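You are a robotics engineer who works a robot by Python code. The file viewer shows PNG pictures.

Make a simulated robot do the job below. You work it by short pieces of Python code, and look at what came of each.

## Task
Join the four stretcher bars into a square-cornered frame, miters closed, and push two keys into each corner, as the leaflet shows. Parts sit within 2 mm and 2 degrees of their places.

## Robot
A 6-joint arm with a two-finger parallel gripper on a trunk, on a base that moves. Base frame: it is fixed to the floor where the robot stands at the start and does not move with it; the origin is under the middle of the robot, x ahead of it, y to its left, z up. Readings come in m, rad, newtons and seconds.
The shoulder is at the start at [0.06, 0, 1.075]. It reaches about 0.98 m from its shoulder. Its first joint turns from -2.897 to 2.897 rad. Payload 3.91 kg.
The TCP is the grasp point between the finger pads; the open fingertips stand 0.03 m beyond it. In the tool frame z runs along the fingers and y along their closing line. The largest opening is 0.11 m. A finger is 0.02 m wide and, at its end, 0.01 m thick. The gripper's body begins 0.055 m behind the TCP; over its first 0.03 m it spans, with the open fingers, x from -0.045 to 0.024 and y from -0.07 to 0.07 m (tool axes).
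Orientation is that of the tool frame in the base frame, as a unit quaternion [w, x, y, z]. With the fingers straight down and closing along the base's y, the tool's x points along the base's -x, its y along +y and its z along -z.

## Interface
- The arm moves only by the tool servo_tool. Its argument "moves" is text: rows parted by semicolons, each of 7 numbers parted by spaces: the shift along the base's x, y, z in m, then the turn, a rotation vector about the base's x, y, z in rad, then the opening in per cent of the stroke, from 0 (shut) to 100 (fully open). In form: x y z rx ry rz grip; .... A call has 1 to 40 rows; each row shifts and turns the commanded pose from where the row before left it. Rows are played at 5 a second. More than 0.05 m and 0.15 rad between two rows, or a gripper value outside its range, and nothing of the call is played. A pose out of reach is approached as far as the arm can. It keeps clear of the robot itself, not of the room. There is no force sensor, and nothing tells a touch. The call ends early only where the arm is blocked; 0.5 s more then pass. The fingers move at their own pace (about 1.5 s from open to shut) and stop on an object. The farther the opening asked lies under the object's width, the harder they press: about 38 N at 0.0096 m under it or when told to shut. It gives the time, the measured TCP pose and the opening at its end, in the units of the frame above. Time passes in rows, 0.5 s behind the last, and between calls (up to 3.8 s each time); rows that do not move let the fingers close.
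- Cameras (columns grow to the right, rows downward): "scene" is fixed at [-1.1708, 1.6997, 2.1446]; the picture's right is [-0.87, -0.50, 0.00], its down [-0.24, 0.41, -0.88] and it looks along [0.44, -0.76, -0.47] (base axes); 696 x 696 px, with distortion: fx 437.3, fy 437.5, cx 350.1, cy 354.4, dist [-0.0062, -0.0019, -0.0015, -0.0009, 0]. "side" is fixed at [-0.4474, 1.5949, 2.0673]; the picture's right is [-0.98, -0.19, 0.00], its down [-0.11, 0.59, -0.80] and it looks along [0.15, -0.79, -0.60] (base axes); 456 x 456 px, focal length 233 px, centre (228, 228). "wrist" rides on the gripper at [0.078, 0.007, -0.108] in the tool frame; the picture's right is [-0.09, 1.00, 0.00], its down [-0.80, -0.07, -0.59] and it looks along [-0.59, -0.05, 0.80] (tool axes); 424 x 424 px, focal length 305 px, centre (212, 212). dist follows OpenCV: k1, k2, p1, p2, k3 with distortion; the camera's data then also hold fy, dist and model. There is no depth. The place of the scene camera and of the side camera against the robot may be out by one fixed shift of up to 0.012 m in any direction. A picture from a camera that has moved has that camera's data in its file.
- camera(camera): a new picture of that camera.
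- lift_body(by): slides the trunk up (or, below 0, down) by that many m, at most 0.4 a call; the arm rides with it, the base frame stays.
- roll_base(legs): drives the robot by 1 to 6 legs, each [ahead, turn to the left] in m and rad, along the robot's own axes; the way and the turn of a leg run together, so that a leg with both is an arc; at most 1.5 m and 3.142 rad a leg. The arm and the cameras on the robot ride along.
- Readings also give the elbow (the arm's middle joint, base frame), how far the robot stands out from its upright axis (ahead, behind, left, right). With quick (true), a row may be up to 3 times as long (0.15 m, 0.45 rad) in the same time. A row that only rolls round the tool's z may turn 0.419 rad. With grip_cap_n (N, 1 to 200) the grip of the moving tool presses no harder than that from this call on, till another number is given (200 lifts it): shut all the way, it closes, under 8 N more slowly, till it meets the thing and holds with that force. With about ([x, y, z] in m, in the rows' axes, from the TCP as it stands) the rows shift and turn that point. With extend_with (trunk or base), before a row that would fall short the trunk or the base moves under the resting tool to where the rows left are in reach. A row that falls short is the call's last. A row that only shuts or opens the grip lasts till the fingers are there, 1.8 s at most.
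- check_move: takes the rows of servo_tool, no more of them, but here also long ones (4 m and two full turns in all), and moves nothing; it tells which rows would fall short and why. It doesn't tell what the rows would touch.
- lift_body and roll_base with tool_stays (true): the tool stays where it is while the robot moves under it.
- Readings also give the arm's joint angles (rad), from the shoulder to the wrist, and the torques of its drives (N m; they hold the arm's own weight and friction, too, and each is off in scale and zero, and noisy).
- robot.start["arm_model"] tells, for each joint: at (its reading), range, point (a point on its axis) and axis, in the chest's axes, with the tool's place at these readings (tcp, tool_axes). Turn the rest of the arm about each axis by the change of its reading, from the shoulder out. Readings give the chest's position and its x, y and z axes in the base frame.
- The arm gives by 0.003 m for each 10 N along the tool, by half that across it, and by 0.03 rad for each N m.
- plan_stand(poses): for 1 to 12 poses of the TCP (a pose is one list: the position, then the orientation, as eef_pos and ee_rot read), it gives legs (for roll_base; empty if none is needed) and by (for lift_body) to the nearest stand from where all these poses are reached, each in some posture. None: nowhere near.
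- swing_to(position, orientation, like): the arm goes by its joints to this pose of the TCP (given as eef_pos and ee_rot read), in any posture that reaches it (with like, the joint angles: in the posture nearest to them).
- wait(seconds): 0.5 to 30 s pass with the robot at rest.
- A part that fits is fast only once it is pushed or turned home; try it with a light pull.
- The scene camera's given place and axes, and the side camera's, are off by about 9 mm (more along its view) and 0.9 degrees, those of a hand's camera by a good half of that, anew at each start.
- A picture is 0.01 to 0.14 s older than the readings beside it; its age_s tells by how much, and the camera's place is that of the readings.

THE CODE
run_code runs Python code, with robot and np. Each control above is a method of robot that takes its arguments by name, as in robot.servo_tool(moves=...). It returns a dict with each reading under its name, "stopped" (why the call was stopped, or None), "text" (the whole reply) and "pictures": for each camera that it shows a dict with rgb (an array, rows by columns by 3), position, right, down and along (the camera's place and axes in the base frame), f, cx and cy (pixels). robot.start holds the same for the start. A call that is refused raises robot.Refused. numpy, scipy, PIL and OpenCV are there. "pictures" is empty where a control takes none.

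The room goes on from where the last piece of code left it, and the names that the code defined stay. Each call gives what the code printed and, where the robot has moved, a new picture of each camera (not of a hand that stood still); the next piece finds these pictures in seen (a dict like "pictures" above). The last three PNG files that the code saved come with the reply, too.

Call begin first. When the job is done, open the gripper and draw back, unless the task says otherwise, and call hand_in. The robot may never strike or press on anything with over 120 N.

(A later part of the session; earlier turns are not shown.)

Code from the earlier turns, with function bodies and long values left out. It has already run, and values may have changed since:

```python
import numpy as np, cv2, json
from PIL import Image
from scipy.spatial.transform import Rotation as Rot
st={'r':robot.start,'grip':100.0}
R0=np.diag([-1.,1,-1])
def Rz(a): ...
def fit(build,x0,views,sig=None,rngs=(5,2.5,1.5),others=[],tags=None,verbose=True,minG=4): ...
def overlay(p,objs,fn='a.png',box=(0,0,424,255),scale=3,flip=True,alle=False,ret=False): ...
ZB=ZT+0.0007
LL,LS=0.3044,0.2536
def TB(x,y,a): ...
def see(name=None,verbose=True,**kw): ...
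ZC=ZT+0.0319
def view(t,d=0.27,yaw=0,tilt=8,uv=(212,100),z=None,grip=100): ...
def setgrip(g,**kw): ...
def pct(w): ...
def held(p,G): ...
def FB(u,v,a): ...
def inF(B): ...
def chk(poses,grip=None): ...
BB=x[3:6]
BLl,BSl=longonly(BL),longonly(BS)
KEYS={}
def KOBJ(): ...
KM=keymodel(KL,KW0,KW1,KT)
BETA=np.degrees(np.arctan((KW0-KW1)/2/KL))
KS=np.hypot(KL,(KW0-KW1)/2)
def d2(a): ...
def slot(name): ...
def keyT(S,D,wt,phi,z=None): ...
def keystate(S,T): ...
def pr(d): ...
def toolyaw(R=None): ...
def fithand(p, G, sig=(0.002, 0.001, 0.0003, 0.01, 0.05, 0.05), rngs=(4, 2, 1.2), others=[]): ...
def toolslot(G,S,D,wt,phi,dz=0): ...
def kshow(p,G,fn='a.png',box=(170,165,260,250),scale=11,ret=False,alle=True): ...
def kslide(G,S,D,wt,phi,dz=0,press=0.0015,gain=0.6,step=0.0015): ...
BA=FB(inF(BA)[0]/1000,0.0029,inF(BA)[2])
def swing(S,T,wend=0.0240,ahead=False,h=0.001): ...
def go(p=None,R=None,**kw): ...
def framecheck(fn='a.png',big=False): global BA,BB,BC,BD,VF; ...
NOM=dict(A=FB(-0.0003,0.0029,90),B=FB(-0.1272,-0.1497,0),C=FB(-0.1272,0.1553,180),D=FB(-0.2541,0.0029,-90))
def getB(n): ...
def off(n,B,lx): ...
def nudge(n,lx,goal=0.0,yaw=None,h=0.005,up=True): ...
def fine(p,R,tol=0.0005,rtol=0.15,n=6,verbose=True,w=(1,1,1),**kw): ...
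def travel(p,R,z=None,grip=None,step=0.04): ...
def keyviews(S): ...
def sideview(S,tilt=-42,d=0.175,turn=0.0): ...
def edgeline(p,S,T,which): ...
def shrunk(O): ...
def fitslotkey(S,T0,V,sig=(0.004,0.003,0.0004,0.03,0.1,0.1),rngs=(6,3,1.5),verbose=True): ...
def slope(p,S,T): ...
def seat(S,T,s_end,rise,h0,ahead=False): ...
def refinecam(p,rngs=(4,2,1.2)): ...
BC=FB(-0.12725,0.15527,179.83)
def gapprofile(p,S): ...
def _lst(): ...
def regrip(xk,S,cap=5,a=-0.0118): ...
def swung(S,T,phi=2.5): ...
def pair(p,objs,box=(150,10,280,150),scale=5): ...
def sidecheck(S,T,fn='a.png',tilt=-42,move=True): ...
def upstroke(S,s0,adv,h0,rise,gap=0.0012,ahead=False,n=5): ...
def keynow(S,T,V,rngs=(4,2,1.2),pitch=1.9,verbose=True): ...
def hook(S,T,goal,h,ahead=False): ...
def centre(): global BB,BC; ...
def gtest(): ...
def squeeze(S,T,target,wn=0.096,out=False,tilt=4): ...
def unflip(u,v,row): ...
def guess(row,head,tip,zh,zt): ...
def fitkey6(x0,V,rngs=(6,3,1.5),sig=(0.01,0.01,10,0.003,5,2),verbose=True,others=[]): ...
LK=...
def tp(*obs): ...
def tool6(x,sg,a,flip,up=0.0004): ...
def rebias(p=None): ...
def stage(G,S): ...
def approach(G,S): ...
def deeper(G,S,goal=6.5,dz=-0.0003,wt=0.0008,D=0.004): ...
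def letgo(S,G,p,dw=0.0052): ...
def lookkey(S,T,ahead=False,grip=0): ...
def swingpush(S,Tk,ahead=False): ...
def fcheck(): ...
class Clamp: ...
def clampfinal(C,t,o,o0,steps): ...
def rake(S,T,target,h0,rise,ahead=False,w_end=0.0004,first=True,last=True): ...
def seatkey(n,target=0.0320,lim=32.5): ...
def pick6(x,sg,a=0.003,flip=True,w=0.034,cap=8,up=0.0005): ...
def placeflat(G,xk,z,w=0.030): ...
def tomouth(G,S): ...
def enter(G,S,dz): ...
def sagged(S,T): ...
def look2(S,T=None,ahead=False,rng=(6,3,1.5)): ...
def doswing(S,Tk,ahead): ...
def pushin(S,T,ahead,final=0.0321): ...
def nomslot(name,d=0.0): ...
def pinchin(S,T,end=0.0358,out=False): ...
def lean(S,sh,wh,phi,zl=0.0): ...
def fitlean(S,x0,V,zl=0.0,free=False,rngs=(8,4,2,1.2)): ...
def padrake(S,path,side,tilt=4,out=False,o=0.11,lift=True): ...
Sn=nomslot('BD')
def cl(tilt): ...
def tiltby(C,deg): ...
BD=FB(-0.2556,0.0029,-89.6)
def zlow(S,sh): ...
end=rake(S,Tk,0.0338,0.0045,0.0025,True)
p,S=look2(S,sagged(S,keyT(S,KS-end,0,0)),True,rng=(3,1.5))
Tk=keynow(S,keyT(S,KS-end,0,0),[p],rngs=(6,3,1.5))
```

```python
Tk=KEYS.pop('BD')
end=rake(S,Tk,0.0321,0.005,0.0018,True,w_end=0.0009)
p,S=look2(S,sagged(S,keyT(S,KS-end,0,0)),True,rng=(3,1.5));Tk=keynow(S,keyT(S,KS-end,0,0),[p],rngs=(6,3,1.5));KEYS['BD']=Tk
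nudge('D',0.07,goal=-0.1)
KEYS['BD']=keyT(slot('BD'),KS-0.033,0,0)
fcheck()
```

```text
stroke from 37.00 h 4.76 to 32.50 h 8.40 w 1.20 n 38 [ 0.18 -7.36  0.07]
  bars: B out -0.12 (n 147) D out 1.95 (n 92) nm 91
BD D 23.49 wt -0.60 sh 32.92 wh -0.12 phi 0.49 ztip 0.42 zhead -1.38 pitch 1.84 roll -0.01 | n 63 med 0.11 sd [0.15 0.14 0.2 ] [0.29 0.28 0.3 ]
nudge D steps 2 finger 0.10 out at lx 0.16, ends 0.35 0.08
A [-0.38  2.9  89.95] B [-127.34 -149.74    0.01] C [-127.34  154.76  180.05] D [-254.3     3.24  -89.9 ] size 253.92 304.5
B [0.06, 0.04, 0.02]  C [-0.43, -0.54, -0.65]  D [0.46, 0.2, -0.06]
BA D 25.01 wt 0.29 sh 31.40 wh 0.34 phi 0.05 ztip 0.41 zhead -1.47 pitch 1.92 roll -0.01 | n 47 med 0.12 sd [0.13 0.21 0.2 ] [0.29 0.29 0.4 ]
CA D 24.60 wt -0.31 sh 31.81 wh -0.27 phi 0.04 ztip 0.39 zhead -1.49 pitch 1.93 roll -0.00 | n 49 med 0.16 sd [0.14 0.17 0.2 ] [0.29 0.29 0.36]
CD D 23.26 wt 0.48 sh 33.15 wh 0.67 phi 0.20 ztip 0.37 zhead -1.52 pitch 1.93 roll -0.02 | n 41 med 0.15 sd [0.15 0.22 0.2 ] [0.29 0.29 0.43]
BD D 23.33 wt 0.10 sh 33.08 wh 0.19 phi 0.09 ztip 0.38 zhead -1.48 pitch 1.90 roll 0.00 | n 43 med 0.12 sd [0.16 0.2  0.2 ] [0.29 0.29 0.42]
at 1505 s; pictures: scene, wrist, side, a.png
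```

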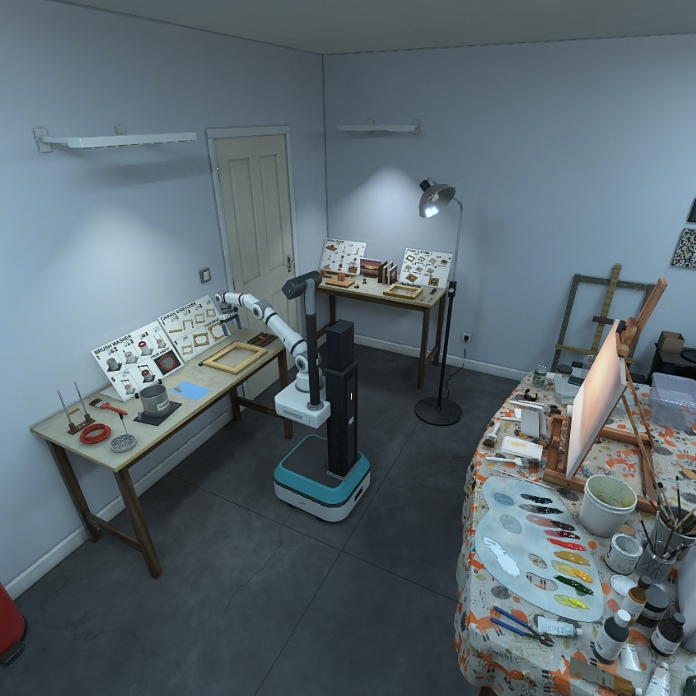

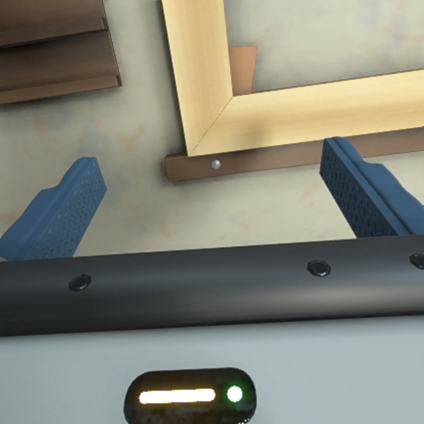

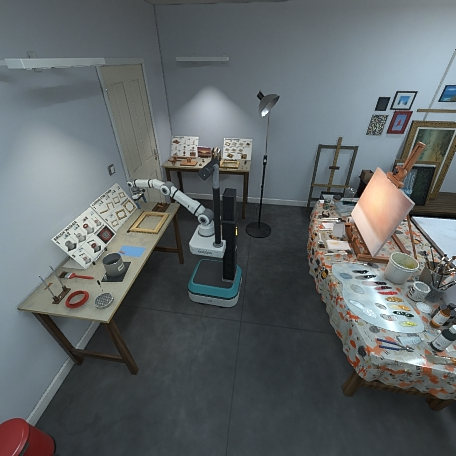

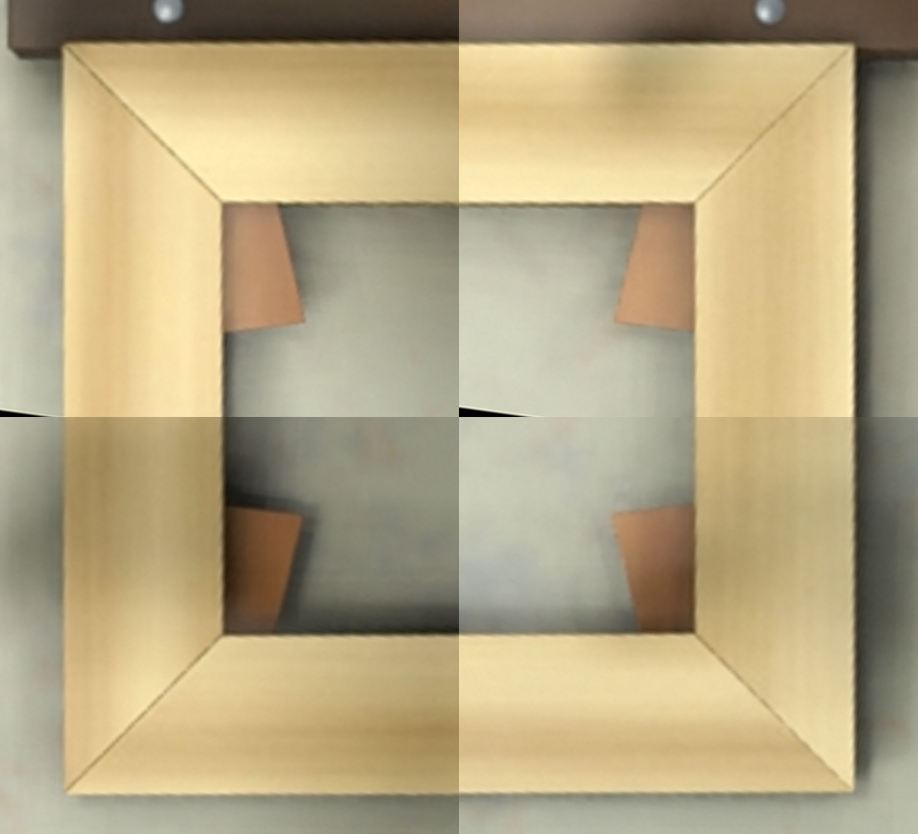

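```python
def seatkey(n,target=0.0319,lim=32.5):
    S=slot(n);T=KEYS.pop(n);ahead=(n[1]=='D')
    for i in range(3):
        if keystate(S,T)['sh']<lim: break
        L=keystate(S,T)['sh']/1000-target
        end=rake(S,T,target,0.001 if S['sg']<0 else 0.005,min(0.002,0.0005+0.4*L),ahead,w_end=0.0008)
        p,S=look2(S,sagged(S,keyT(S,KS-end,0,0)),ahead,rng=(3,1.5));T=keynow(S,keyT(S,KS-end,0,0),[p])
    KEYS[n]=T
st['tight']=False
seatkey('CD');seatkey('BD')
fcheck()
```

```text
stroke from 34.83 h 0.85 to 31.99 h 2.74 w 1.20 n 17 [ 0.18 -6.72  0.08]
  bars: C out -0.65 (n 181) D out 0.73 (n 89) nm 113
CD D 24.01 wt -0.40 sh 32.40 wh -0.11 phi 0.30 ztip 0.36 zhead -1.56 pitch 1.96 roll 0.00 | n 61 med 0.08 sd [0.11 0.13 0.19] [0.29 0.28 0.26]
  stroke from 35.86 h 5.71 to 31.55 h 6.86 w 0.67 n 37 [ 0.34 -7.23  0.05]
  bars: B out -0.00 (n 147) D out 0.55 (n 92) nm 91
BD D 24.59 wt -0.60 sh 31.82 wh -0.17 phi 0.44 ztip 0.45 zhead -1.34 pitch 1.83 roll -0.02 | n 63 med 0.16 sd [0.14 0.13 0.2 ] [0.29 0.28 0.27]
A [-0.36  2.9  89.96] B [-127.34 -149.76    0.  ] C [-127.34  154.74  180.08] D [-254.55    3.23  -89.96] size 254.19 304.5
B [0.06, 0.06, 0.06]  C [-0.38, -0.56, -0.74]  D [0.56, 0.45, 0.35]
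BA D 24.98 wt 0.49 sh 31.42 wh 0.49 phi 0.00 ztip 0.40 zhead -1.48 pitch 1.92 roll -0.01 | n 48 med 0.09 sd [0.12 0.2  0.2 ] [0.29 0.29 0.38]
CA D 24.71 wt -0.36 sh 31.70 wh -0.35 phi 0.00 ztip 0.39 zhead -1.49 pitch 1.93 roll 0.00 | n 49 med 0.13 sd [0.13 0.17 0.2 ] [0.29 0.29 0.35]
CD D 24.30 wt 0.47 sh 32.11 wh 0.69 phi 0.22 ztip 0.39 zhead -1.49 pitch 1.92 roll -0.01 | n 42 med 0.16 sd [0.14 0.21 0.2 ] [0.29 0.29 0.43]
BD D 24.47 wt 0.10 sh 31.93 wh 0.08 phi -0.02 ztip 0.38 zhead -1.50 pitch 1.93 roll 0.01 | n 43 med 0.11 sd [0.16 0.19 0.2 ] [0.29 0.29 0.39]
at 1534 s; pictures: scene, wrist, side, a.png
```

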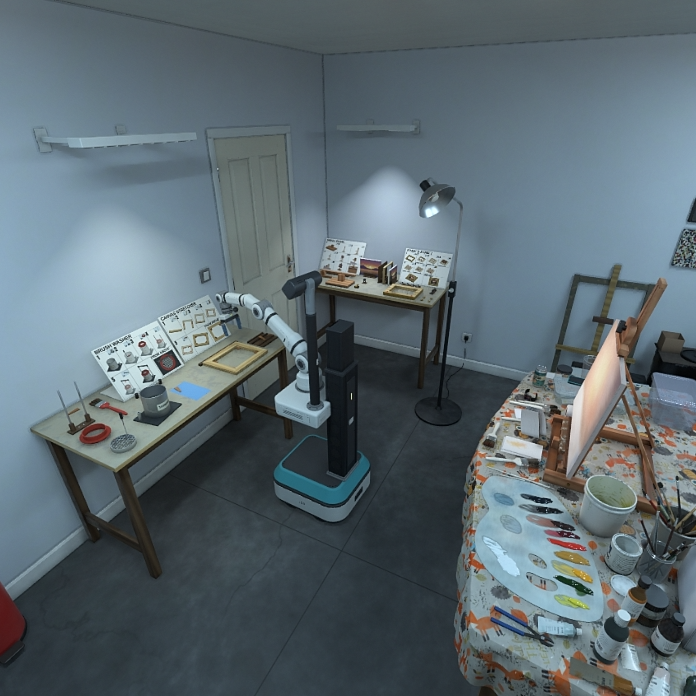

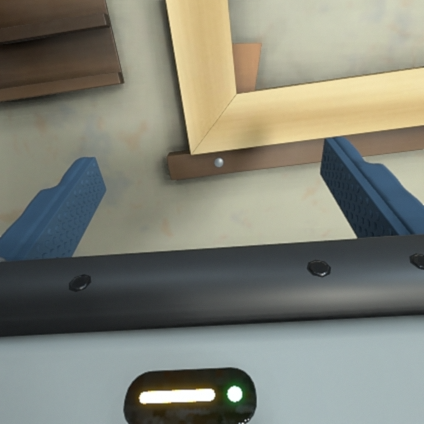

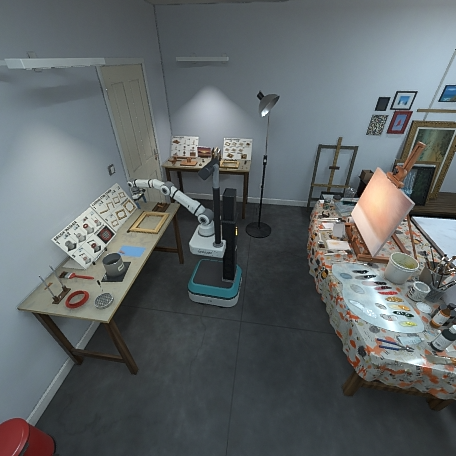

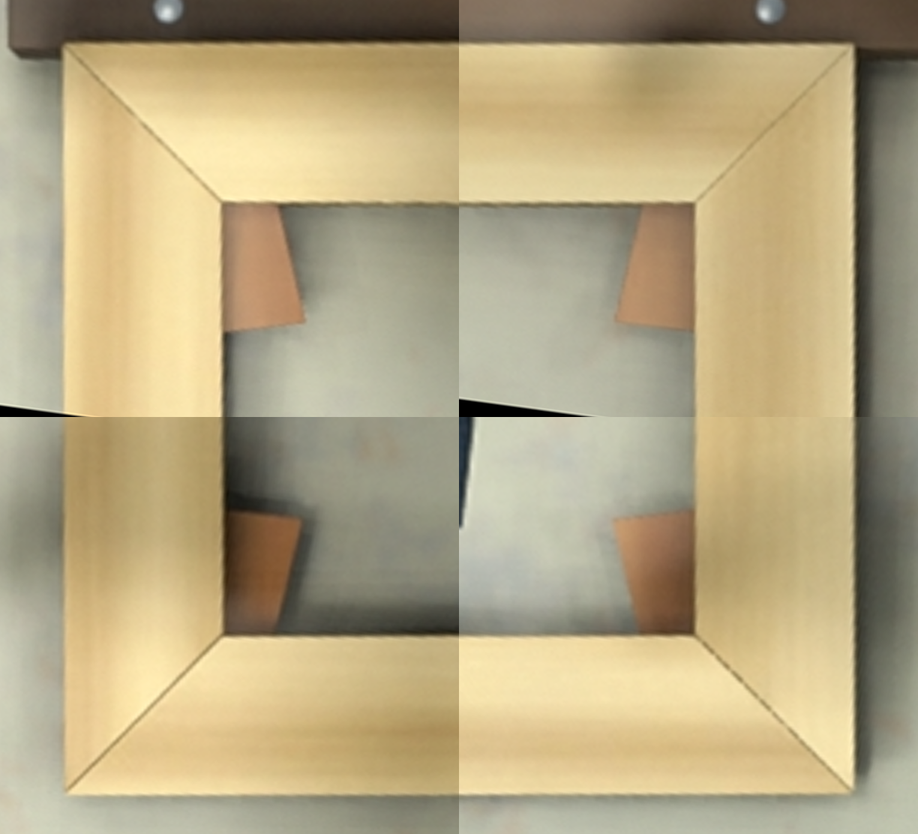

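```python
travel([0.60,-0.25,0.95],R0,z=0.95)
v=view((0.62,-0.29),0.21,tilt=8,yaw=10,z=ZB);print(v['nm'])
xc=LK['c'].copy();xc[3]=ZB+0.0146;xc[4]=-12.4;xc[5]=-0.8
xc=fitkey6(xc,[v],sig=(0.01,0.01,10,0.0001,0.1,0.1));assert np.abs(xc-LK['c'])[:2].max()<0.003
p,G=pick6(xc,-1,a=0.004,up=0.0007)
im1=overlay(p,[(KM,held(p,G))],box=(130,20,300,200),scale=2.4445,ret=True)
assert np.median(np.abs(fit.e))<0.3 and 0.019<st['r']['opening']<0.022
S=slot('AC')
p,G=stage(G,S)
Image.fromarray(np.hstack([np.array(im1)[:440],kshow(p,G,box=(160,140,270,250),scale=4,ret=True)])).save('a.png')
t,R=toolslot(G,S,-0.025,0.002,15);t2,R2=toolslot(G,S,0.009,0.001,15);print(t,toolyaw(R))
chk([(np.array([0.68,0.13,0.92]),Rz(0)@R0),(t+[0,0,0.055],R),(t,R),(t2,R2)])
```

```text
10
key [ 0.6507 -0.2791] yaw 176.6 zhead 14.61 ztip 2.58 pitch -12.4 roll -0.8 n 92 med 0.14 sd [0.09 0.09 0.15 0.1  0.1  0.1 ]
key [ 0.6504 -0.2791] yaw 176.7 zhead 14.67 ztip 2.74 pitch -12.3 roll -0.8 n 110 med 0.13 sd [0.15 0.08 0.11 0.18 0.3  0.3 ]
nm 8
fine 1 err mm [ 1.03 -0.96  0.07] deg [-0.16 -0.02  0.17] n 0 open 0.0341
key [ 0.6504 -0.2791] yaw 176.9 zhead 14.73 ztip 4.06 pitch -11.0 roll -0.8 n 99 med 0.10 sd [0.17 0.1  0.13 0.17 0.68 0.49]
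open 0.0198 tips above plane 0.19
  in hand: shift mm [-0.05 -0.08 -0.28] roll,pitch,yaw [ 0.01  0.09 -0.01] n 105 med 0.15 sd [0.13 0.08 0.23] [0.54 0.71 0.14]
fine 1 err mm [0.78 0.06 0.46] deg [-0.05 -0.32 -0.03] n 23 open 0.0198
fit [  0.72567   0.19411 -86.82415] n 106 med|e| 0.23 sd [0.00007 0.00008 0.13961]
staged [ 11.11 185.82 -89.59]
fit [  0.72557   0.19381 -86.84161] n 58 med|e| 0.14 sd [0.00009 0.0002  0.21771]
fine 3 err mm [-0.54  0.25  0.05] deg [-0.03 -0.14 -0.03] n 61 open 0.0321
fit [  0.72513   0.19336 -85.20824] n 52 med|e| 0.14 sd [0.00011 0.00021 0.2497 ]
open 0.0205 height error -0.29 n 64 [0.04 0.07 0.07] moved [-0.47 -0.43  1.63]
  in hand: shift mm [ 0.16 -0.03  0.01] roll,pitch,yaw [ 0.08 -0.13  0.09] n 49 med 0.07 sd [0.44 0.1  0.27] [0.56 0.27 0.24]
[0.6533 0.0328 0.8513] 75.99492086544437
every row is in reach
at 1571 s; pictures: scene, wrist, side, a.png
```

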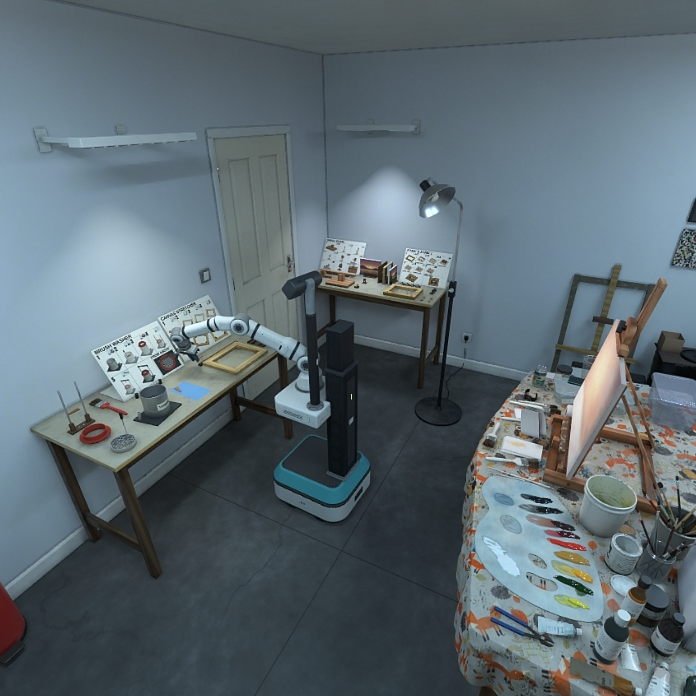

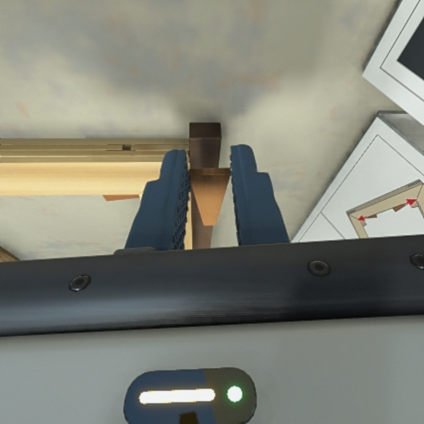

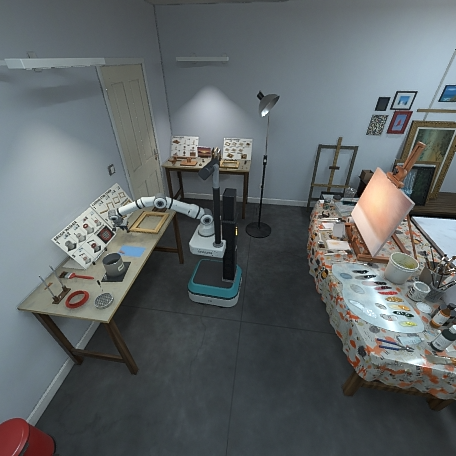

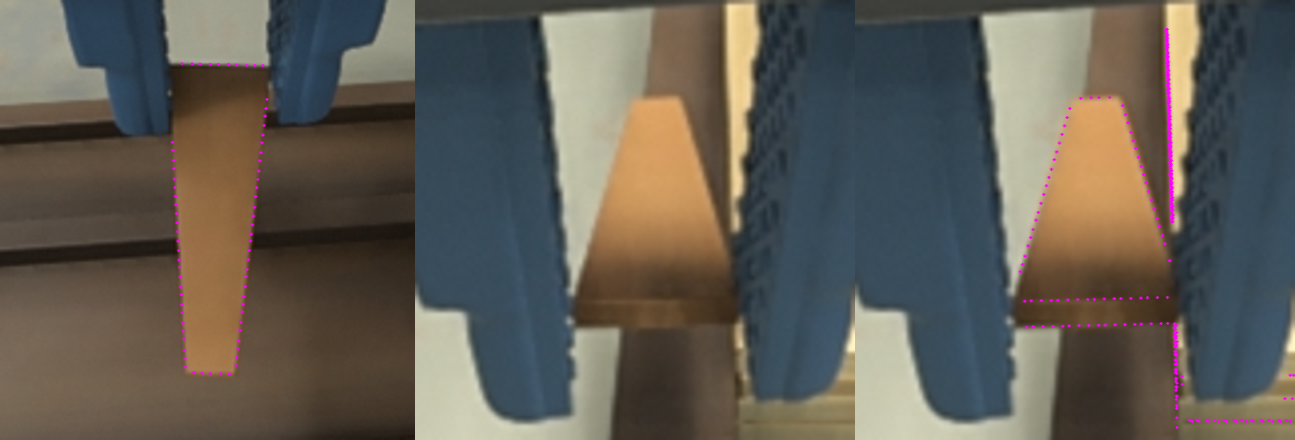

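```python
def approach2(G,S,D0=-0.026,dz=-0.0015):
    t,R=toolslot(G,S,D0,0.002,15,dz)
    travel(t+[0,0,0.055],R,z=ZC+0.06,step=0.03);rebias()
    p=fine(t+[0,0,0.025],R,tol=0.001,rtol=0.3,n=3)
    G=fithand(p,G)
    t,R=toolslot(G,S,D0,0.002,15,dz)
    p=fine(t+[0,0,0.002],R,tol=0.0007,rtol=0.3,n=4,step=0.006)
    G=fithand(p,G);print(pr(keystate(S,held(p,G))))
    return p,G
p,G=approach2(G,S)
for D in (-0.024,-0.021):
    p,ks=kslide(G,S,D,0.0016,14.8,dz=-0.0016,press=0.0016,step=0.002)
assert ks['ztip']<-0.8
for D in (-0.015,-0.009):
    p,ks=kslide(G,S,D,0.0014,14.8,dz=-0.0016,press=0.0016,step=0.002)
kshow(p,G,box=(170,180,260,250),scale=7)
```

```text
fine 1 err mm [-0.04  0.75 -0.26] deg [0.16 0.16 0.19] n 32 open 0.0205
  in hand: shift mm [-0.59  0.15  0.08] roll,pitch,yaw [-0.11  0.12 -0.09] n 54 med 0.11 sd [0.42 0.11 0.27] [0.5  0.26 0.24]
fine 1 err mm [0.4  0.01 0.6 ] deg [0.14 0.07 0.03] n 28 open 0.0205
  in hand: shift mm [-0.   -0.09 -0.01] roll,pitch,yaw [-0.11 -0.33  0.13] n 54 med 0.10 sd [0.42 0.1  0.27] [0.49 0.24 0.22]
D -25.91 wt 1.68 sh 80.45 wh 16.12 phi 14.83 ztip 1.39 zhead 2.68 pitch -1.31 roll -0.28
aim D -24.0: D -23.41 wt 1.55 sh 77.96 wh 15.95 phi 14.79 ztip -1.59 zhead 0.16 pitch -1.79 roll -0.33 | tips 0.16 n 27 rot [0.   0.09 0.01]
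aim D -21.0: D -20.68 wt 1.73 sh 75.20 wh 16.20 phi 14.86 ztip -1.42 zhead 0.33 pitch -1.80 roll -0.42 | tips 0.34 n 26 rot [-0.03  0.02 -0.06]
aim D -15.0: D -14.98 wt 2.59 sh 69.52 wh 16.99 phi 14.79 ztip -1.37 zhead 0.30 pitch -1.70 roll -0.42 | tips 0.28 n 28 rot [ 0.06 -0.02  0.01]
aim D -9.0: D -8.64 wt 1.52 sh 63.17 wh 15.98 phi 14.85 ztip -1.49 zhead 0.21 pitch -1.74 roll -0.41 | tips 0.21 n 26 rot [ 0.02 -0.   -0.05]
at 1584 s; pictures: scene, wrist, side, a.png
```

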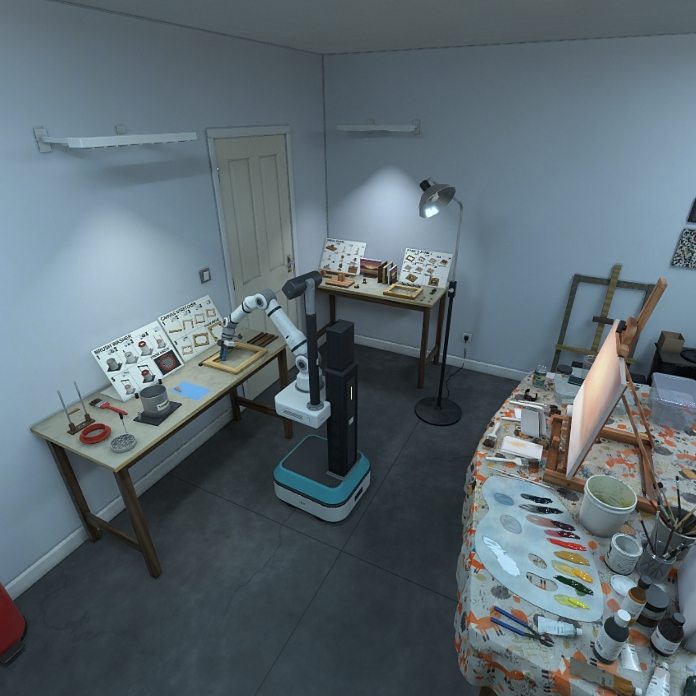

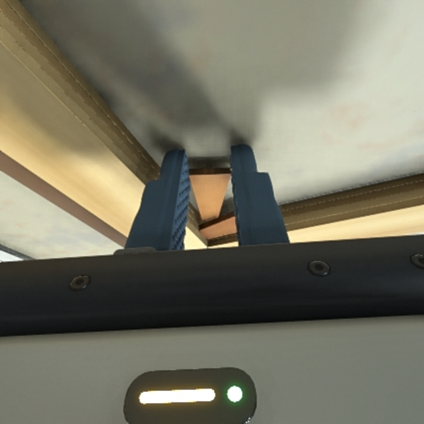

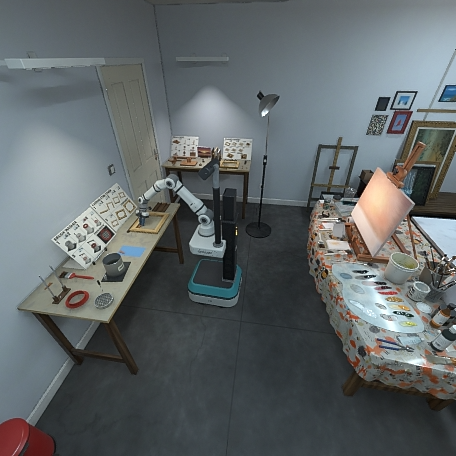

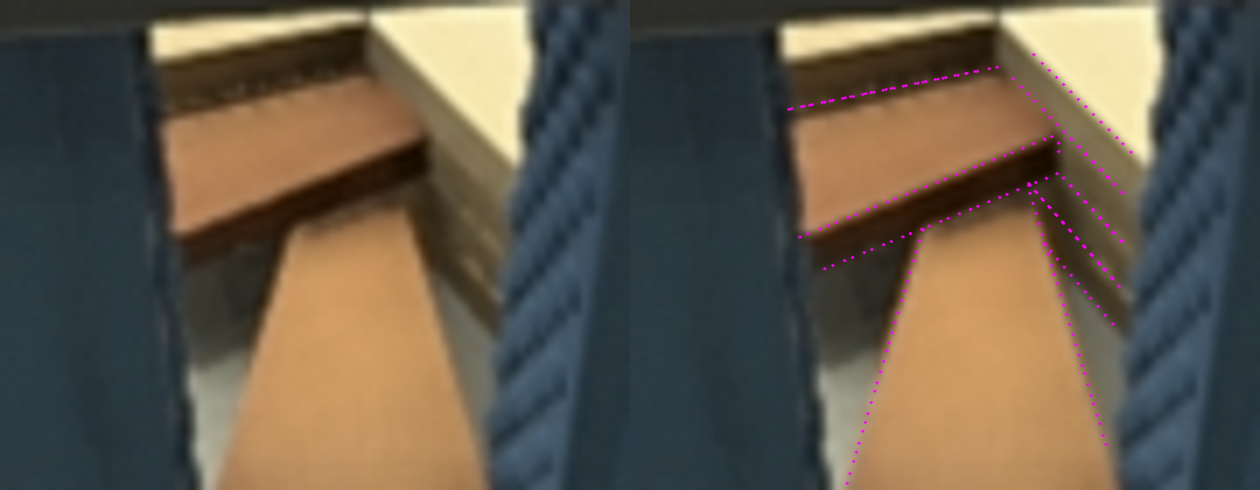

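```python
def barshift(p,S):
    "how far the slotted bar's top edges have moved along the key's way (mm, + = pushed away)"
    n=S['name'][1];B=getB(n);M=BLl if n in 'AD' else BSl
    try:
        x=fit(lambda x:[(M,TB(*(B-np.r_[x[0]*S['es'][:2],0])))],np.zeros(1),[p],sig=[0.005],rngs=(3,1.5),verbose=False,others=KOBJ())
        return round(x[0]*1000,2),len(fit.e)
    except Exception as e: return None
dz=-0.0002
for D in (-0.0065,-0.005,-0.0043):
    p,ks=kslide(G,S,D,0.0012,14.8,dz=dz,press=0.0016);print('   bar',barshift(p,S))
    if D>-0.006: dz-=0.4*(ks['ztip']+0.05)/1000
for D in (-0.002,0.0005):
    p,ks=kslide(G,S,D,0.0011,14.8,dz=dz,press=0.0016);dz-=0.4*(ks['ztip']+0.05)/1000;print('   bar',barshift(p,S))
kshow(p,G,box=(170,180,260,250),scale=7)
```

```text
aim D -6.5: D -6.45 wt 1.41 sh 60.96 wh 15.99 phi 14.98 ztip -0.35 zhead 0.39 pitch -0.76 roll -0.44 | tips 0.23 n 24 rot [-0.34 -0.03 -0.18]
   bar (np.float64(0.19), 63)
aim D -5.0: D -4.51 wt 1.54 sh 59.03 wh 16.14 phi 14.99 ztip 0.11 zhead 0.46 pitch -0.36 roll -0.14 | tips 0.24 n 25 rot [ 0.14  0.13 -0.19]
   bar (np.float64(0.3), 75)
aim D -4.3: D -3.69 wt 1.27 sh 58.19 wh 15.93 phi 15.06 ztip 0.13 zhead 0.50 pitch -0.38 roll -0.24 | tips 0.29 n 25 rot [ 0.14  0.03 -0.26]
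   bar (np.float64(0.12), 77)
aim D -2.0: D -2.36 wt 1.38 sh 56.98 wh 15.58 phi 14.58 ztip -0.02 zhead 0.37 pitch -0.39 roll -0.27 | tips 0.16 n 24 rot [ 0.18 -0.01  0.22]
   bar (np.float64(0.23), 78)
aim D 0.5: D 0.64 wt 0.31 sh 54.00 wh 14.47 phi 14.53 ztip -0.08 zhead 0.27 pitch -0.36 roll -0.23 | tips 0.05 n 22 rot [0.25 0.01 0.27]
   bar (np.float64(0.21), 84)
at 1587 s; pictures: scene, wrist, side, a.png
```

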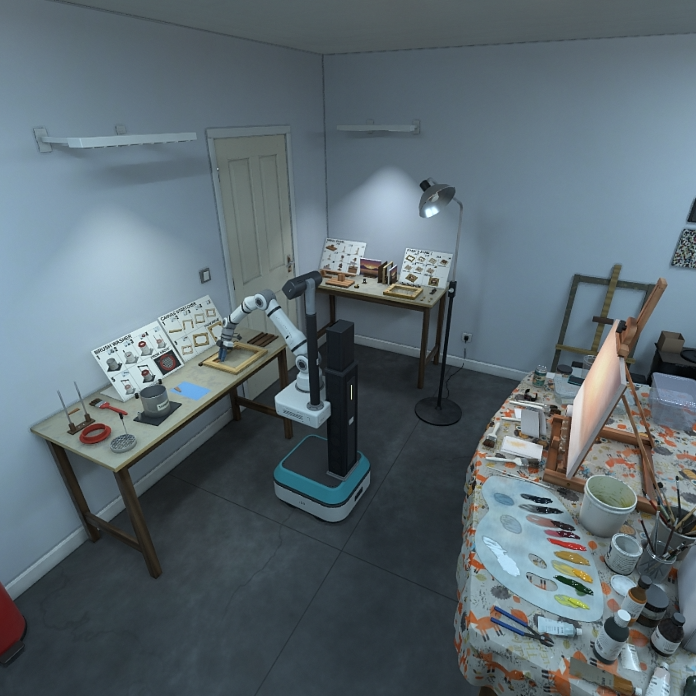

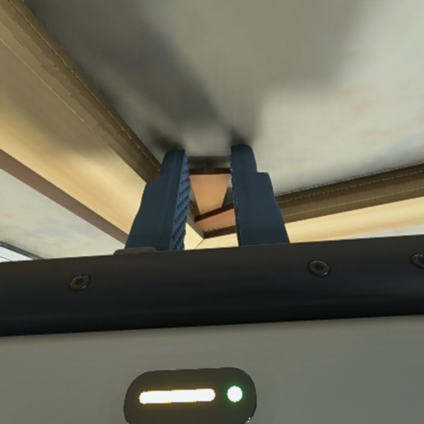

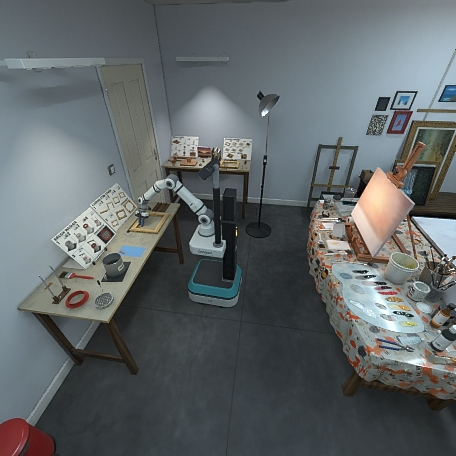

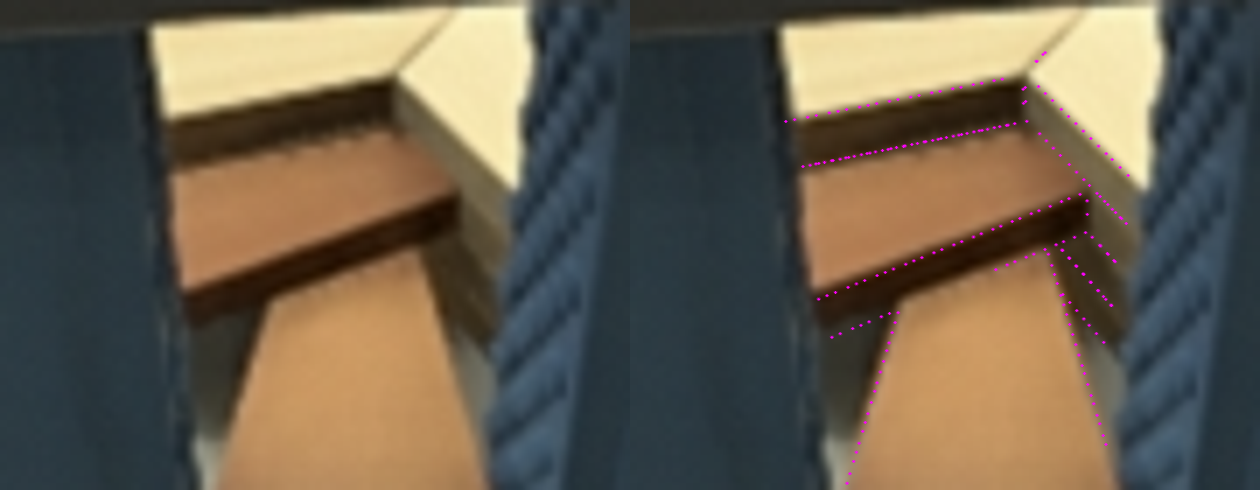

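```python
p=deeper(G,S,goal=6.6,dz=dz-0.0001,wt=0.0008);print('bar',barshift(p,S))
p,Tk=letgo(S,G,p)
def doswing(S,Tk,ahead,zl=0.0):
    go(st['cp']+[0,0,0.02],quiet=True);st['tight']=False
    p,S=look2(S,Tk,ahead,rng=(3,1.5));ks=keystate(S,Tk);Tk=fitlean(S,[ks['sh']/1000,ks['wh']/1000,ks['phi']],[p],zl=zl)
    assert np.median(np.abs(fit.e))<0.35
    swing(S,Tk,h=0.001,ahead=ahead,wend=0.0240)
    sh=keystate(S,Tk)['sh']/1000+0.0006;T1=lean(S,sh,0.003,2.5,zl)
    p,S=look2(S,T1,ahead,rng=(3,1.5));Tk=fitlean(S,[sh,0.003,2.5],[p],zl=zl)
    return p,S,Tk
p,S,Tk=doswing(S,Tk,False)
pair(p,[(KM,Tk)],box=(140,0,290,160),scale=4)
```

```text
aim D 4.0: D 4.90 wt 0.75 sh 49.71 wh 14.95 phi 14.58 ztip -1.09 zhead 0.06 pitch -1.17 roll -0.44 | tips -0.03 n 21 rot [-0.51  0.05  0.22]
aim D 5.7: D 6.14 wt 1.28 sh 48.35 wh 15.98 phi 15.10 ztip -0.46 zhead 0.06 pitch -0.53 roll -0.30 | tips -0.14 n 21 rot [ 0.14 -0.03 -0.3 ]
aim D 6.4: D 7.58 wt 0.89 sh 46.94 wh 15.48 phi 14.98 ztip -0.43 zhead 0.06 pitch -0.50 roll -0.30 | tips -0.14 n 20 rot [ 0.17 -0.03 -0.18]
bar (np.float64(0.05), 101)
open 0.025 0.6 s
AC D 7.68 wt 0.25 sh 46.22 wh 15.77 phi 16.06 ztip 0.03 zhead -6.21 pitch 6.39 roll 0.26 | n 46 med 0.06 sd [0.88 0.25 0.37] [0.88 1.21 0.37]
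  bars: C out -0.29 (n 176) nm 46
AC D 6.74 wt 0.69 sh 47.37 wh 15.85 phi 15.65 ztip 0.34 zhead -4.76 pitch 5.22 roll 2.14 zl -0.00 | n 52 med 0.09
fine 4 err mm [-0.67 -0.09 -0.69] deg [-0.16  0.17  0.12] n 32 open 0.0
swing end err w 0.21 z -0.98
  bars: C out 0.78 (n 177) nm 46
AC D 7.91 wt 0.51 sh 48.20 wh 3.40 phi 2.94 ztip 0.36 zhead -4.98 pitch 5.47 roll 0.93 zl 0.00 | n 58 med 0.08
at 1610 s; pictures: scene, wrist, side, a.png
```

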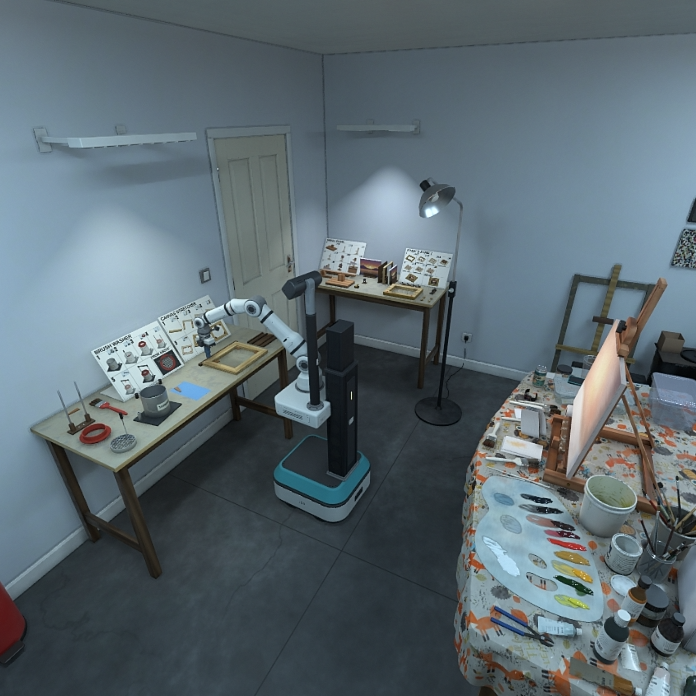

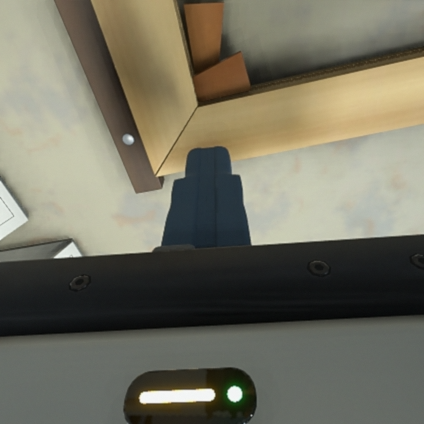

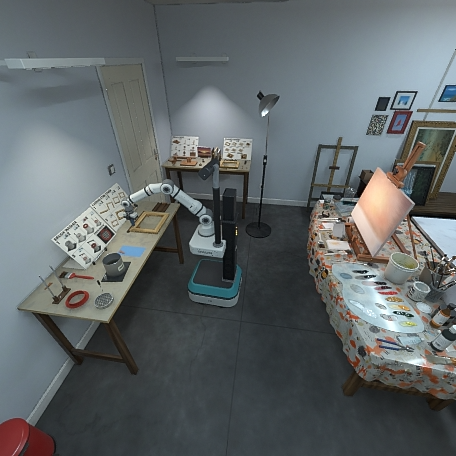

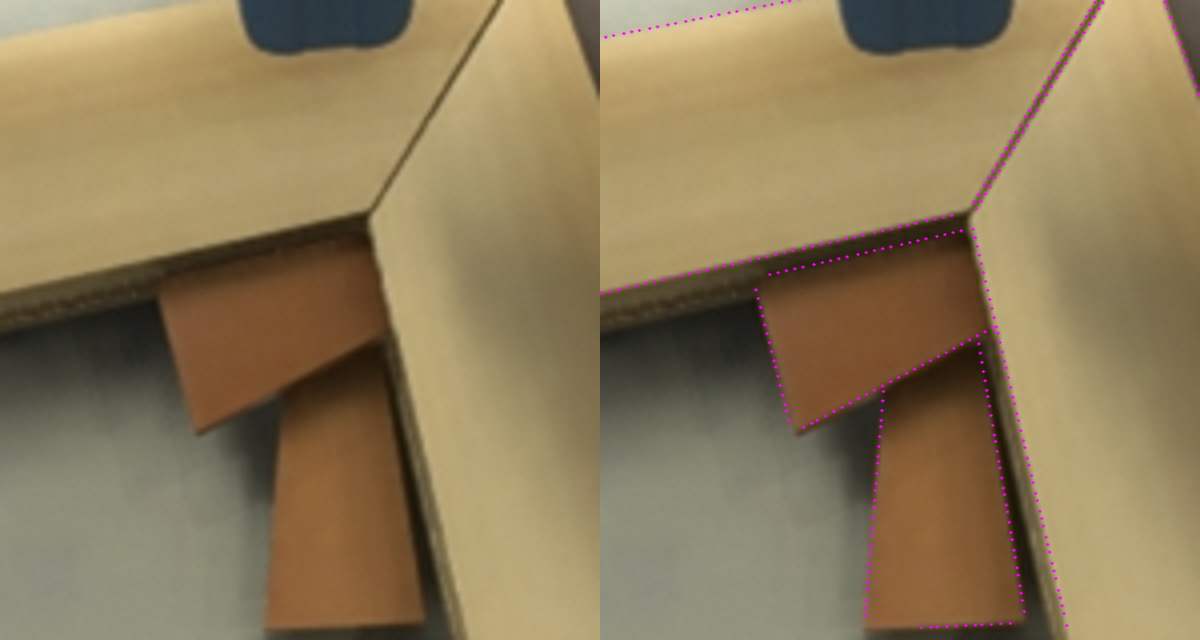

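```python
class Clamp2(Clamp):
    def __init__(c,S,out=False,tilt=1.5):
        c.S=S;c.ax=S['es'];c.n1=S['ew']
        fw=c.n1 if out else -c.n1;R=Rz(np.degrees(np.arctan2(fw[1],fw[0])))@R0;c.sig=np.sign(R[:,1]@c.ax)
        c.R=Rot.from_rotvec(np.cross([0,0,1],c.ax)*np.radians(tilt)).as_matrix()@R
    def state(c,t,R,o):
        v=Clamp.state(c,t,R,o);v[0]=v[0]*np.cos(np.radians(BETA))+0.0003;return v
def setbar(n,S,goal):
    "book the bar n as standing goal (m) out at this corner, turned about its far end"
    B=getB(n).copy();L=LL if n=='D' else LS;lx=(S['O'][:2]-B[:2])@d2(B[2])[:2];piv=-np.sign(lx)*L/2
    a=np.degrees((off(n,B,lx)/1000-goal)/(lx-piv));globals()['B'+n]=np.r_[B[:2]+piv*(d2(B[2])-d2(B[2]+a))[:2],B[2]+a]
def pinchin(S,T,end=0.038,out=False,d=-0.0001,h=None):
    Sn=nomslot(S['name'],d);C=Clamp2(Sn,out=out);h=(0.0010 if S['sg']<0 else 0.0015) if h is None else h
    ks=keystate(Sn,T);s0=ks['sh']/1000;barout=max(0,(Sn['O']-S['O'])@S['es']);rel=s0+barout;w0=max(ks['wh']/1000,0)
    n=max(1,int(np.floor((rel-end)/0.0042)));ss=np.linspace(rel,end,n+1)[1:]
    side=lambda s:0.003+0.6*w0*np.clip((s-end)/max(rel-end,0.001),0,1)
    t,o=C.solve(ss[0],h+0.0004,0.0002,side(rel));o0=o+2*(max(barout,s0-ss[0])+0.0035)
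    o0=0.11 if o0>0.104 else o0
    travel(t+[0,0,0.04],C.R,z=ZC+0.045,grip=pct(o0),step=0.03);rebias()
    fine(t+[0,0,0.022],C.R,tol=0.001,rtol=0.4,n=3,verbose=False)
    p=fine(t,C.R,tol=0.0007,rtol=0.4,n=3,step=0.006,verbose=False)
    if p['nm']<8: refinecam(p)
    C.tell(p,'start')
    for i,s in enumerate(ss):
        t,o=C.solve(s,h+0.0006*i,0.0002,side(s))
        go(st['cp']+(t-p['t']),grip=pct(o),step=0.003,quiet=True,grip_cap_n=200);setgrip(pct(o))
        p=see(verbose=False)
        if p['nm']<8: refinecam(p)
        C.tell(p)
    st['pq']=p;setgrip(pct(o+0.008));st['tight']=False
    go(st['cp']+[0,0,0.035],step=0.012,quiet=True,hold=1)
    setbar(S['name'][1],S,d)
    return sagged(Sn,keyT(Sn,KS-end+0.001,0.0,0.5))
T1=pinchin(S,Tk)
KEYS['AC']=T1;travel([0.62,0.08,0.93],R0,z=0.93)
fcheck()
```

```text
start open 96.8 head 51.20 side 5.52 h 1.74 gap 7.48 n 11 [ 0.14 -8.19 -0.01]
   open 81.2 head 42.57 side 3.44 h 0.58 gap 0.49 n 12 [ 0.04 -8.07  0.04]
   open 76.3 head 38.73 side 3.83 h 1.63 gap -0.56 n 13 [-0.01 -8.25  0.01]
A [-0.37  2.9  89.97] B [-127.47 -149.99   -0.11] C [-127.49  154.32  179.9 ] D [-254.54    3.23  -89.94] size 254.17 304.31
B [0.05, 0.29, 0.53]  C [-1.2, -0.98, -0.76]  D [0.59, 0.44, 0.29]
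BA D 24.24 wt 0.29 sh 32.17 wh 0.50 phi 0.22 ztip 0.38 zhead -1.49 pitch 1.91 roll -0.00 | n 50 med 0.15 sd [0.18 0.2  0.2 ] [0.29 0.29 0.38]
CA D 24.92 wt -0.23 sh 31.48 wh -0.30 phi -0.07 ztip 0.39 zhead -1.51 pitch 1.94 roll 0.01 | n 48 med 0.24 sd [0.14 0.2  0.2 ] [0.29 0.29 0.4 ]
CD D 23.99 wt 0.34 sh 32.42 wh 0.60 phi 0.27 ztip 0.38 zhead -1.50 pitch 1.92 roll -0.01 | n 42 med 0.14 sd [0.15 0.21 0.2 ] [0.29 0.29 0.43]
BD D 24.55 wt -0.01 sh 31.86 wh 0.12 phi 0.13 ztip 0.40 zhead -1.48 pitch 1.92 roll 0.01 | n 42 med 0.12 sd [0.15 0.2  0.2 ] [0.29 0.28 0.4 ]
AC D 19.01 wt -0.54 sh 37.40 wh -0.67 phi -0.13 ztip 0.30 zhead -1.55 pitch 1.89 roll -0.00 | n 27 med 0.08 sd [0.13 0.3  0.2 ] [0.29 0.29 0.5 ]
at 1632 s; pictures: scene, wrist, side, a.png
```

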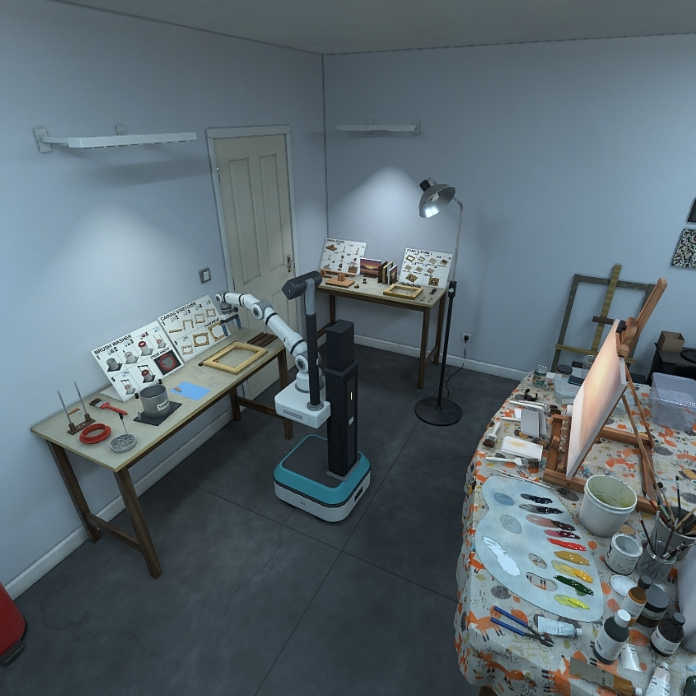

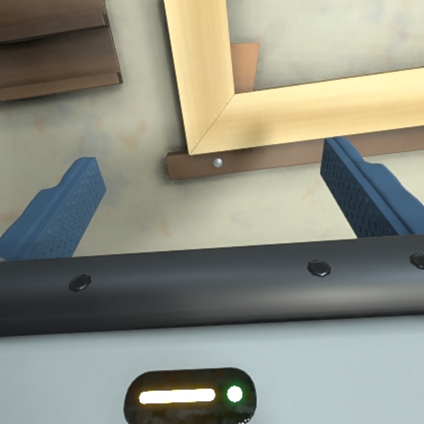

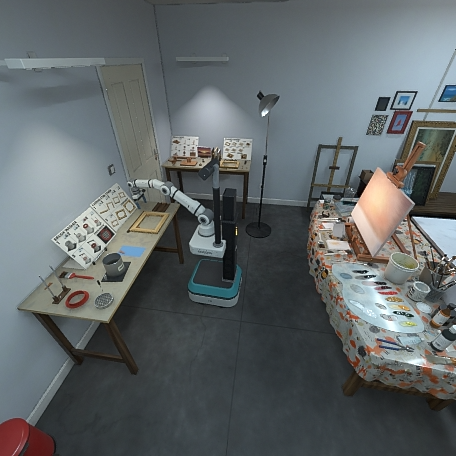

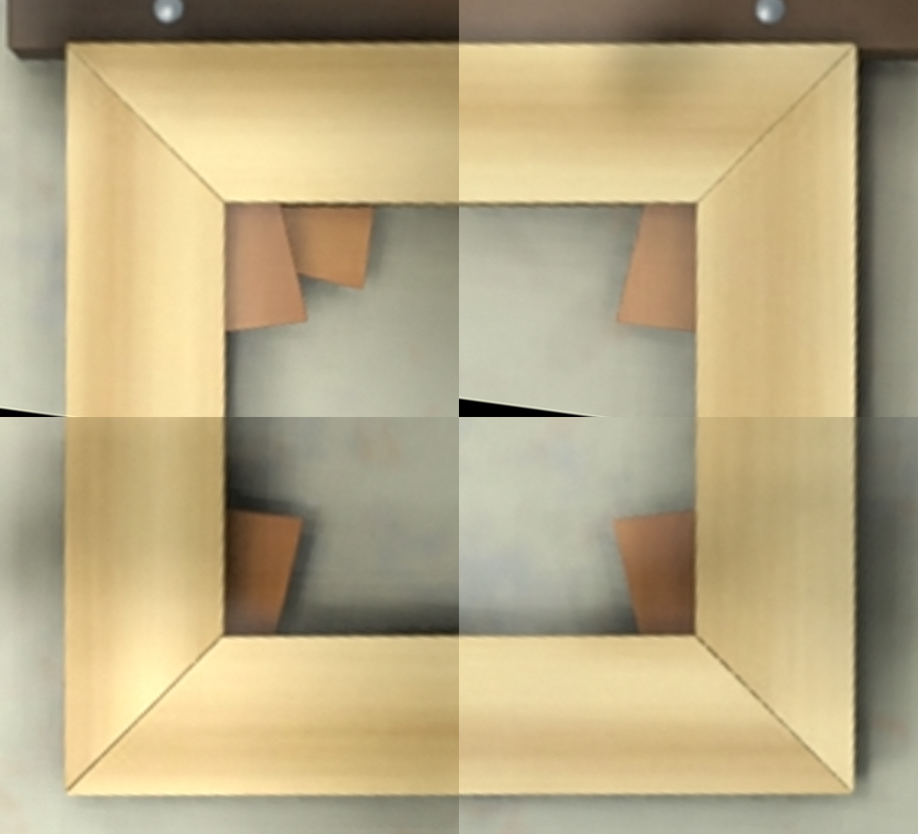

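```python
def renom():
    "the closed frame may slide along the fence: keep the nominal places centred on it"
    global BA,BD
    vc=(inF(BB)[1]+inF(BC)[1])/2000
    NOM['B']=FB(-0.1272,vc-0.15235,0);NOM['C']=FB(-0.1272,vc+0.15235,180);NOM['D']=FB(-0.25405,vc,-90);NOM['A']=FB(-0.0004,vc,90)
    BA=FB(inF(BA)[0]/1000,vc,inF(BA)[2]);BD=FB(inF(BD)[0]/1000,vc,inF(BD)[2])
    print('  '.join('%s %s'%(n,[round(off(n,getB(n),lx),2) for lx in (-Lh,0,Lh)]) for n,Lh in (('B',LS/2),('C',LS/2),('D',LL/2))))
renom()
def cornerlx(n,S): return (S['O'][:2]-getB(n)[:2])@d2(getB(n)[2])[:2]
def pinch2(n,end=0.0334,out=False,ahead=False):
    S=slot(n);T=KEYS.pop(n);d=off(n[1],getB(n[1]),cornerlx(n[1],S))/1000
    T1=pinchin(S,T,end=end,out=out,d=min(max(d,-0.0005),0.0002),h=0.002 if S['sg']<0 else 0.005)
    p,S=look2(slot(n),T1,ahead,rng=(3,1.5));KEYS[n]=keynow(S,keyT(S,KS-end+0.0008,0,0),[p],rngs=(6,3,1.5))
pinch2('AC')
seatkey('AC')
travel([0.62,0.08,0.93],R0,z=0.93);fcheck()
```

```text
B [-0.44, -0.2, 0.05]  C [-0.42, -0.2, 0.03]  D [0.65, 0.49, 0.33]
  start open 87.0 head 42.13 side 3.42 h 2.06 gap 6.74 n 12 [ 0.31 -8.15 -0.07]
   open 71.9 head 33.12 side 2.71 h 1.88 gap 0.65 n 16 [-0.12 -8.19  0.02]
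  bars: C out 0.10 (n 178) nm 48
AC D 22.59 wt 0.14 sh 33.82 wh 0.16 phi 0.02 ztip 0.35 zhead -1.51 pitch 1.90 roll 0.00 | n 14 med 0.08 sd [0.07 1.   0.2 ] [0.29 0.29 0.51]
  stroke from 35.52 h 2.12 to 31.58 h 2.32 w 0.32 n 19 [ 0.07 -8.45  0.08]
  bars: C out 0.85 (n 176) nm 45
AC D 23.87 wt -0.91 sh 32.54 wh -0.91 phi 0.00 ztip 0.39 zhead -1.47 pitch 1.90 roll 0.01 | n 24 med 0.07 sd [0.07 0.31 0.2 ] [0.29 0.29 0.48]
  stroke from 33.83 h 0.87 to 33.52 h 2.45 w 1.36 n 19 [-0.11 -8.06  0.04]
  bars: C out 0.69 (n 176) nm 47
AC D 24.11 wt 0.15 sh 32.30 wh 0.30 phi 0.15 ztip 0.42 zhead -1.45 pitch 1.91 roll 0.01 | n 30 med 0.14 sd [0.08 0.31 0.2 ] [0.29 0.29 0.47]
A [-0.38  2.17 89.95] B [-127.46 -150.02   -0.15] C [-127.46  154.91  180.22] D [-254.61    2.17  -89.97] size 254.23 304.93
B [-0.5, -0.17, 0.17]  C [0.88, 0.39, -0.09]  D [0.65, 0.56, 0.47]
BA D 24.75 wt 0.42 sh 31.65 wh 0.47 phi 0.05 ztip 0.40 zhead -1.48 pitch 1.92 roll -0.01 | n 49 med 0.11 sd [0.11 0.21 0.2 ] [0.29 0.29 0.38]
CA D 25.01 wt -0.12 sh 31.40 wh -0.27 phi -0.16 ztip 0.41 zhead -1.45 pitch 1.91 roll 0.00 | n 49 med 0.11 sd [0.13 0.18 0.2 ] [0.29 0.29 0.36]
CD D 24.26 wt 0.59 sh 32.14 wh 0.75 phi 0.16 ztip 0.40 zhead -1.48 pitch 1.92 roll -0.01 | n 41 med 0.13 sd [0.15 0.21 0.2 ] [0.29 0.29 0.43]
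BD D 24.63 wt 0.18 sh 31.78 wh 0.08 phi -0.10 ztip 0.40 zhead -1.48 pitch 1.92 roll 0.01 | n 42 med 0.12 sd [0.15 0.21 0.2 ] [0.29 0.29 0.42]
AC D 24.46 wt -0.39 sh 31.95 wh -0.62 phi -0.23 ztip 0.42 zhead -1.42 pitch 1.88 roll -0.00 | n 25 med 0.13 sd [0.14 0.34 0.2 ] [0.29 0.29 0.55]
at 1677 s; pictures: scene, wrist, side, a.png
```

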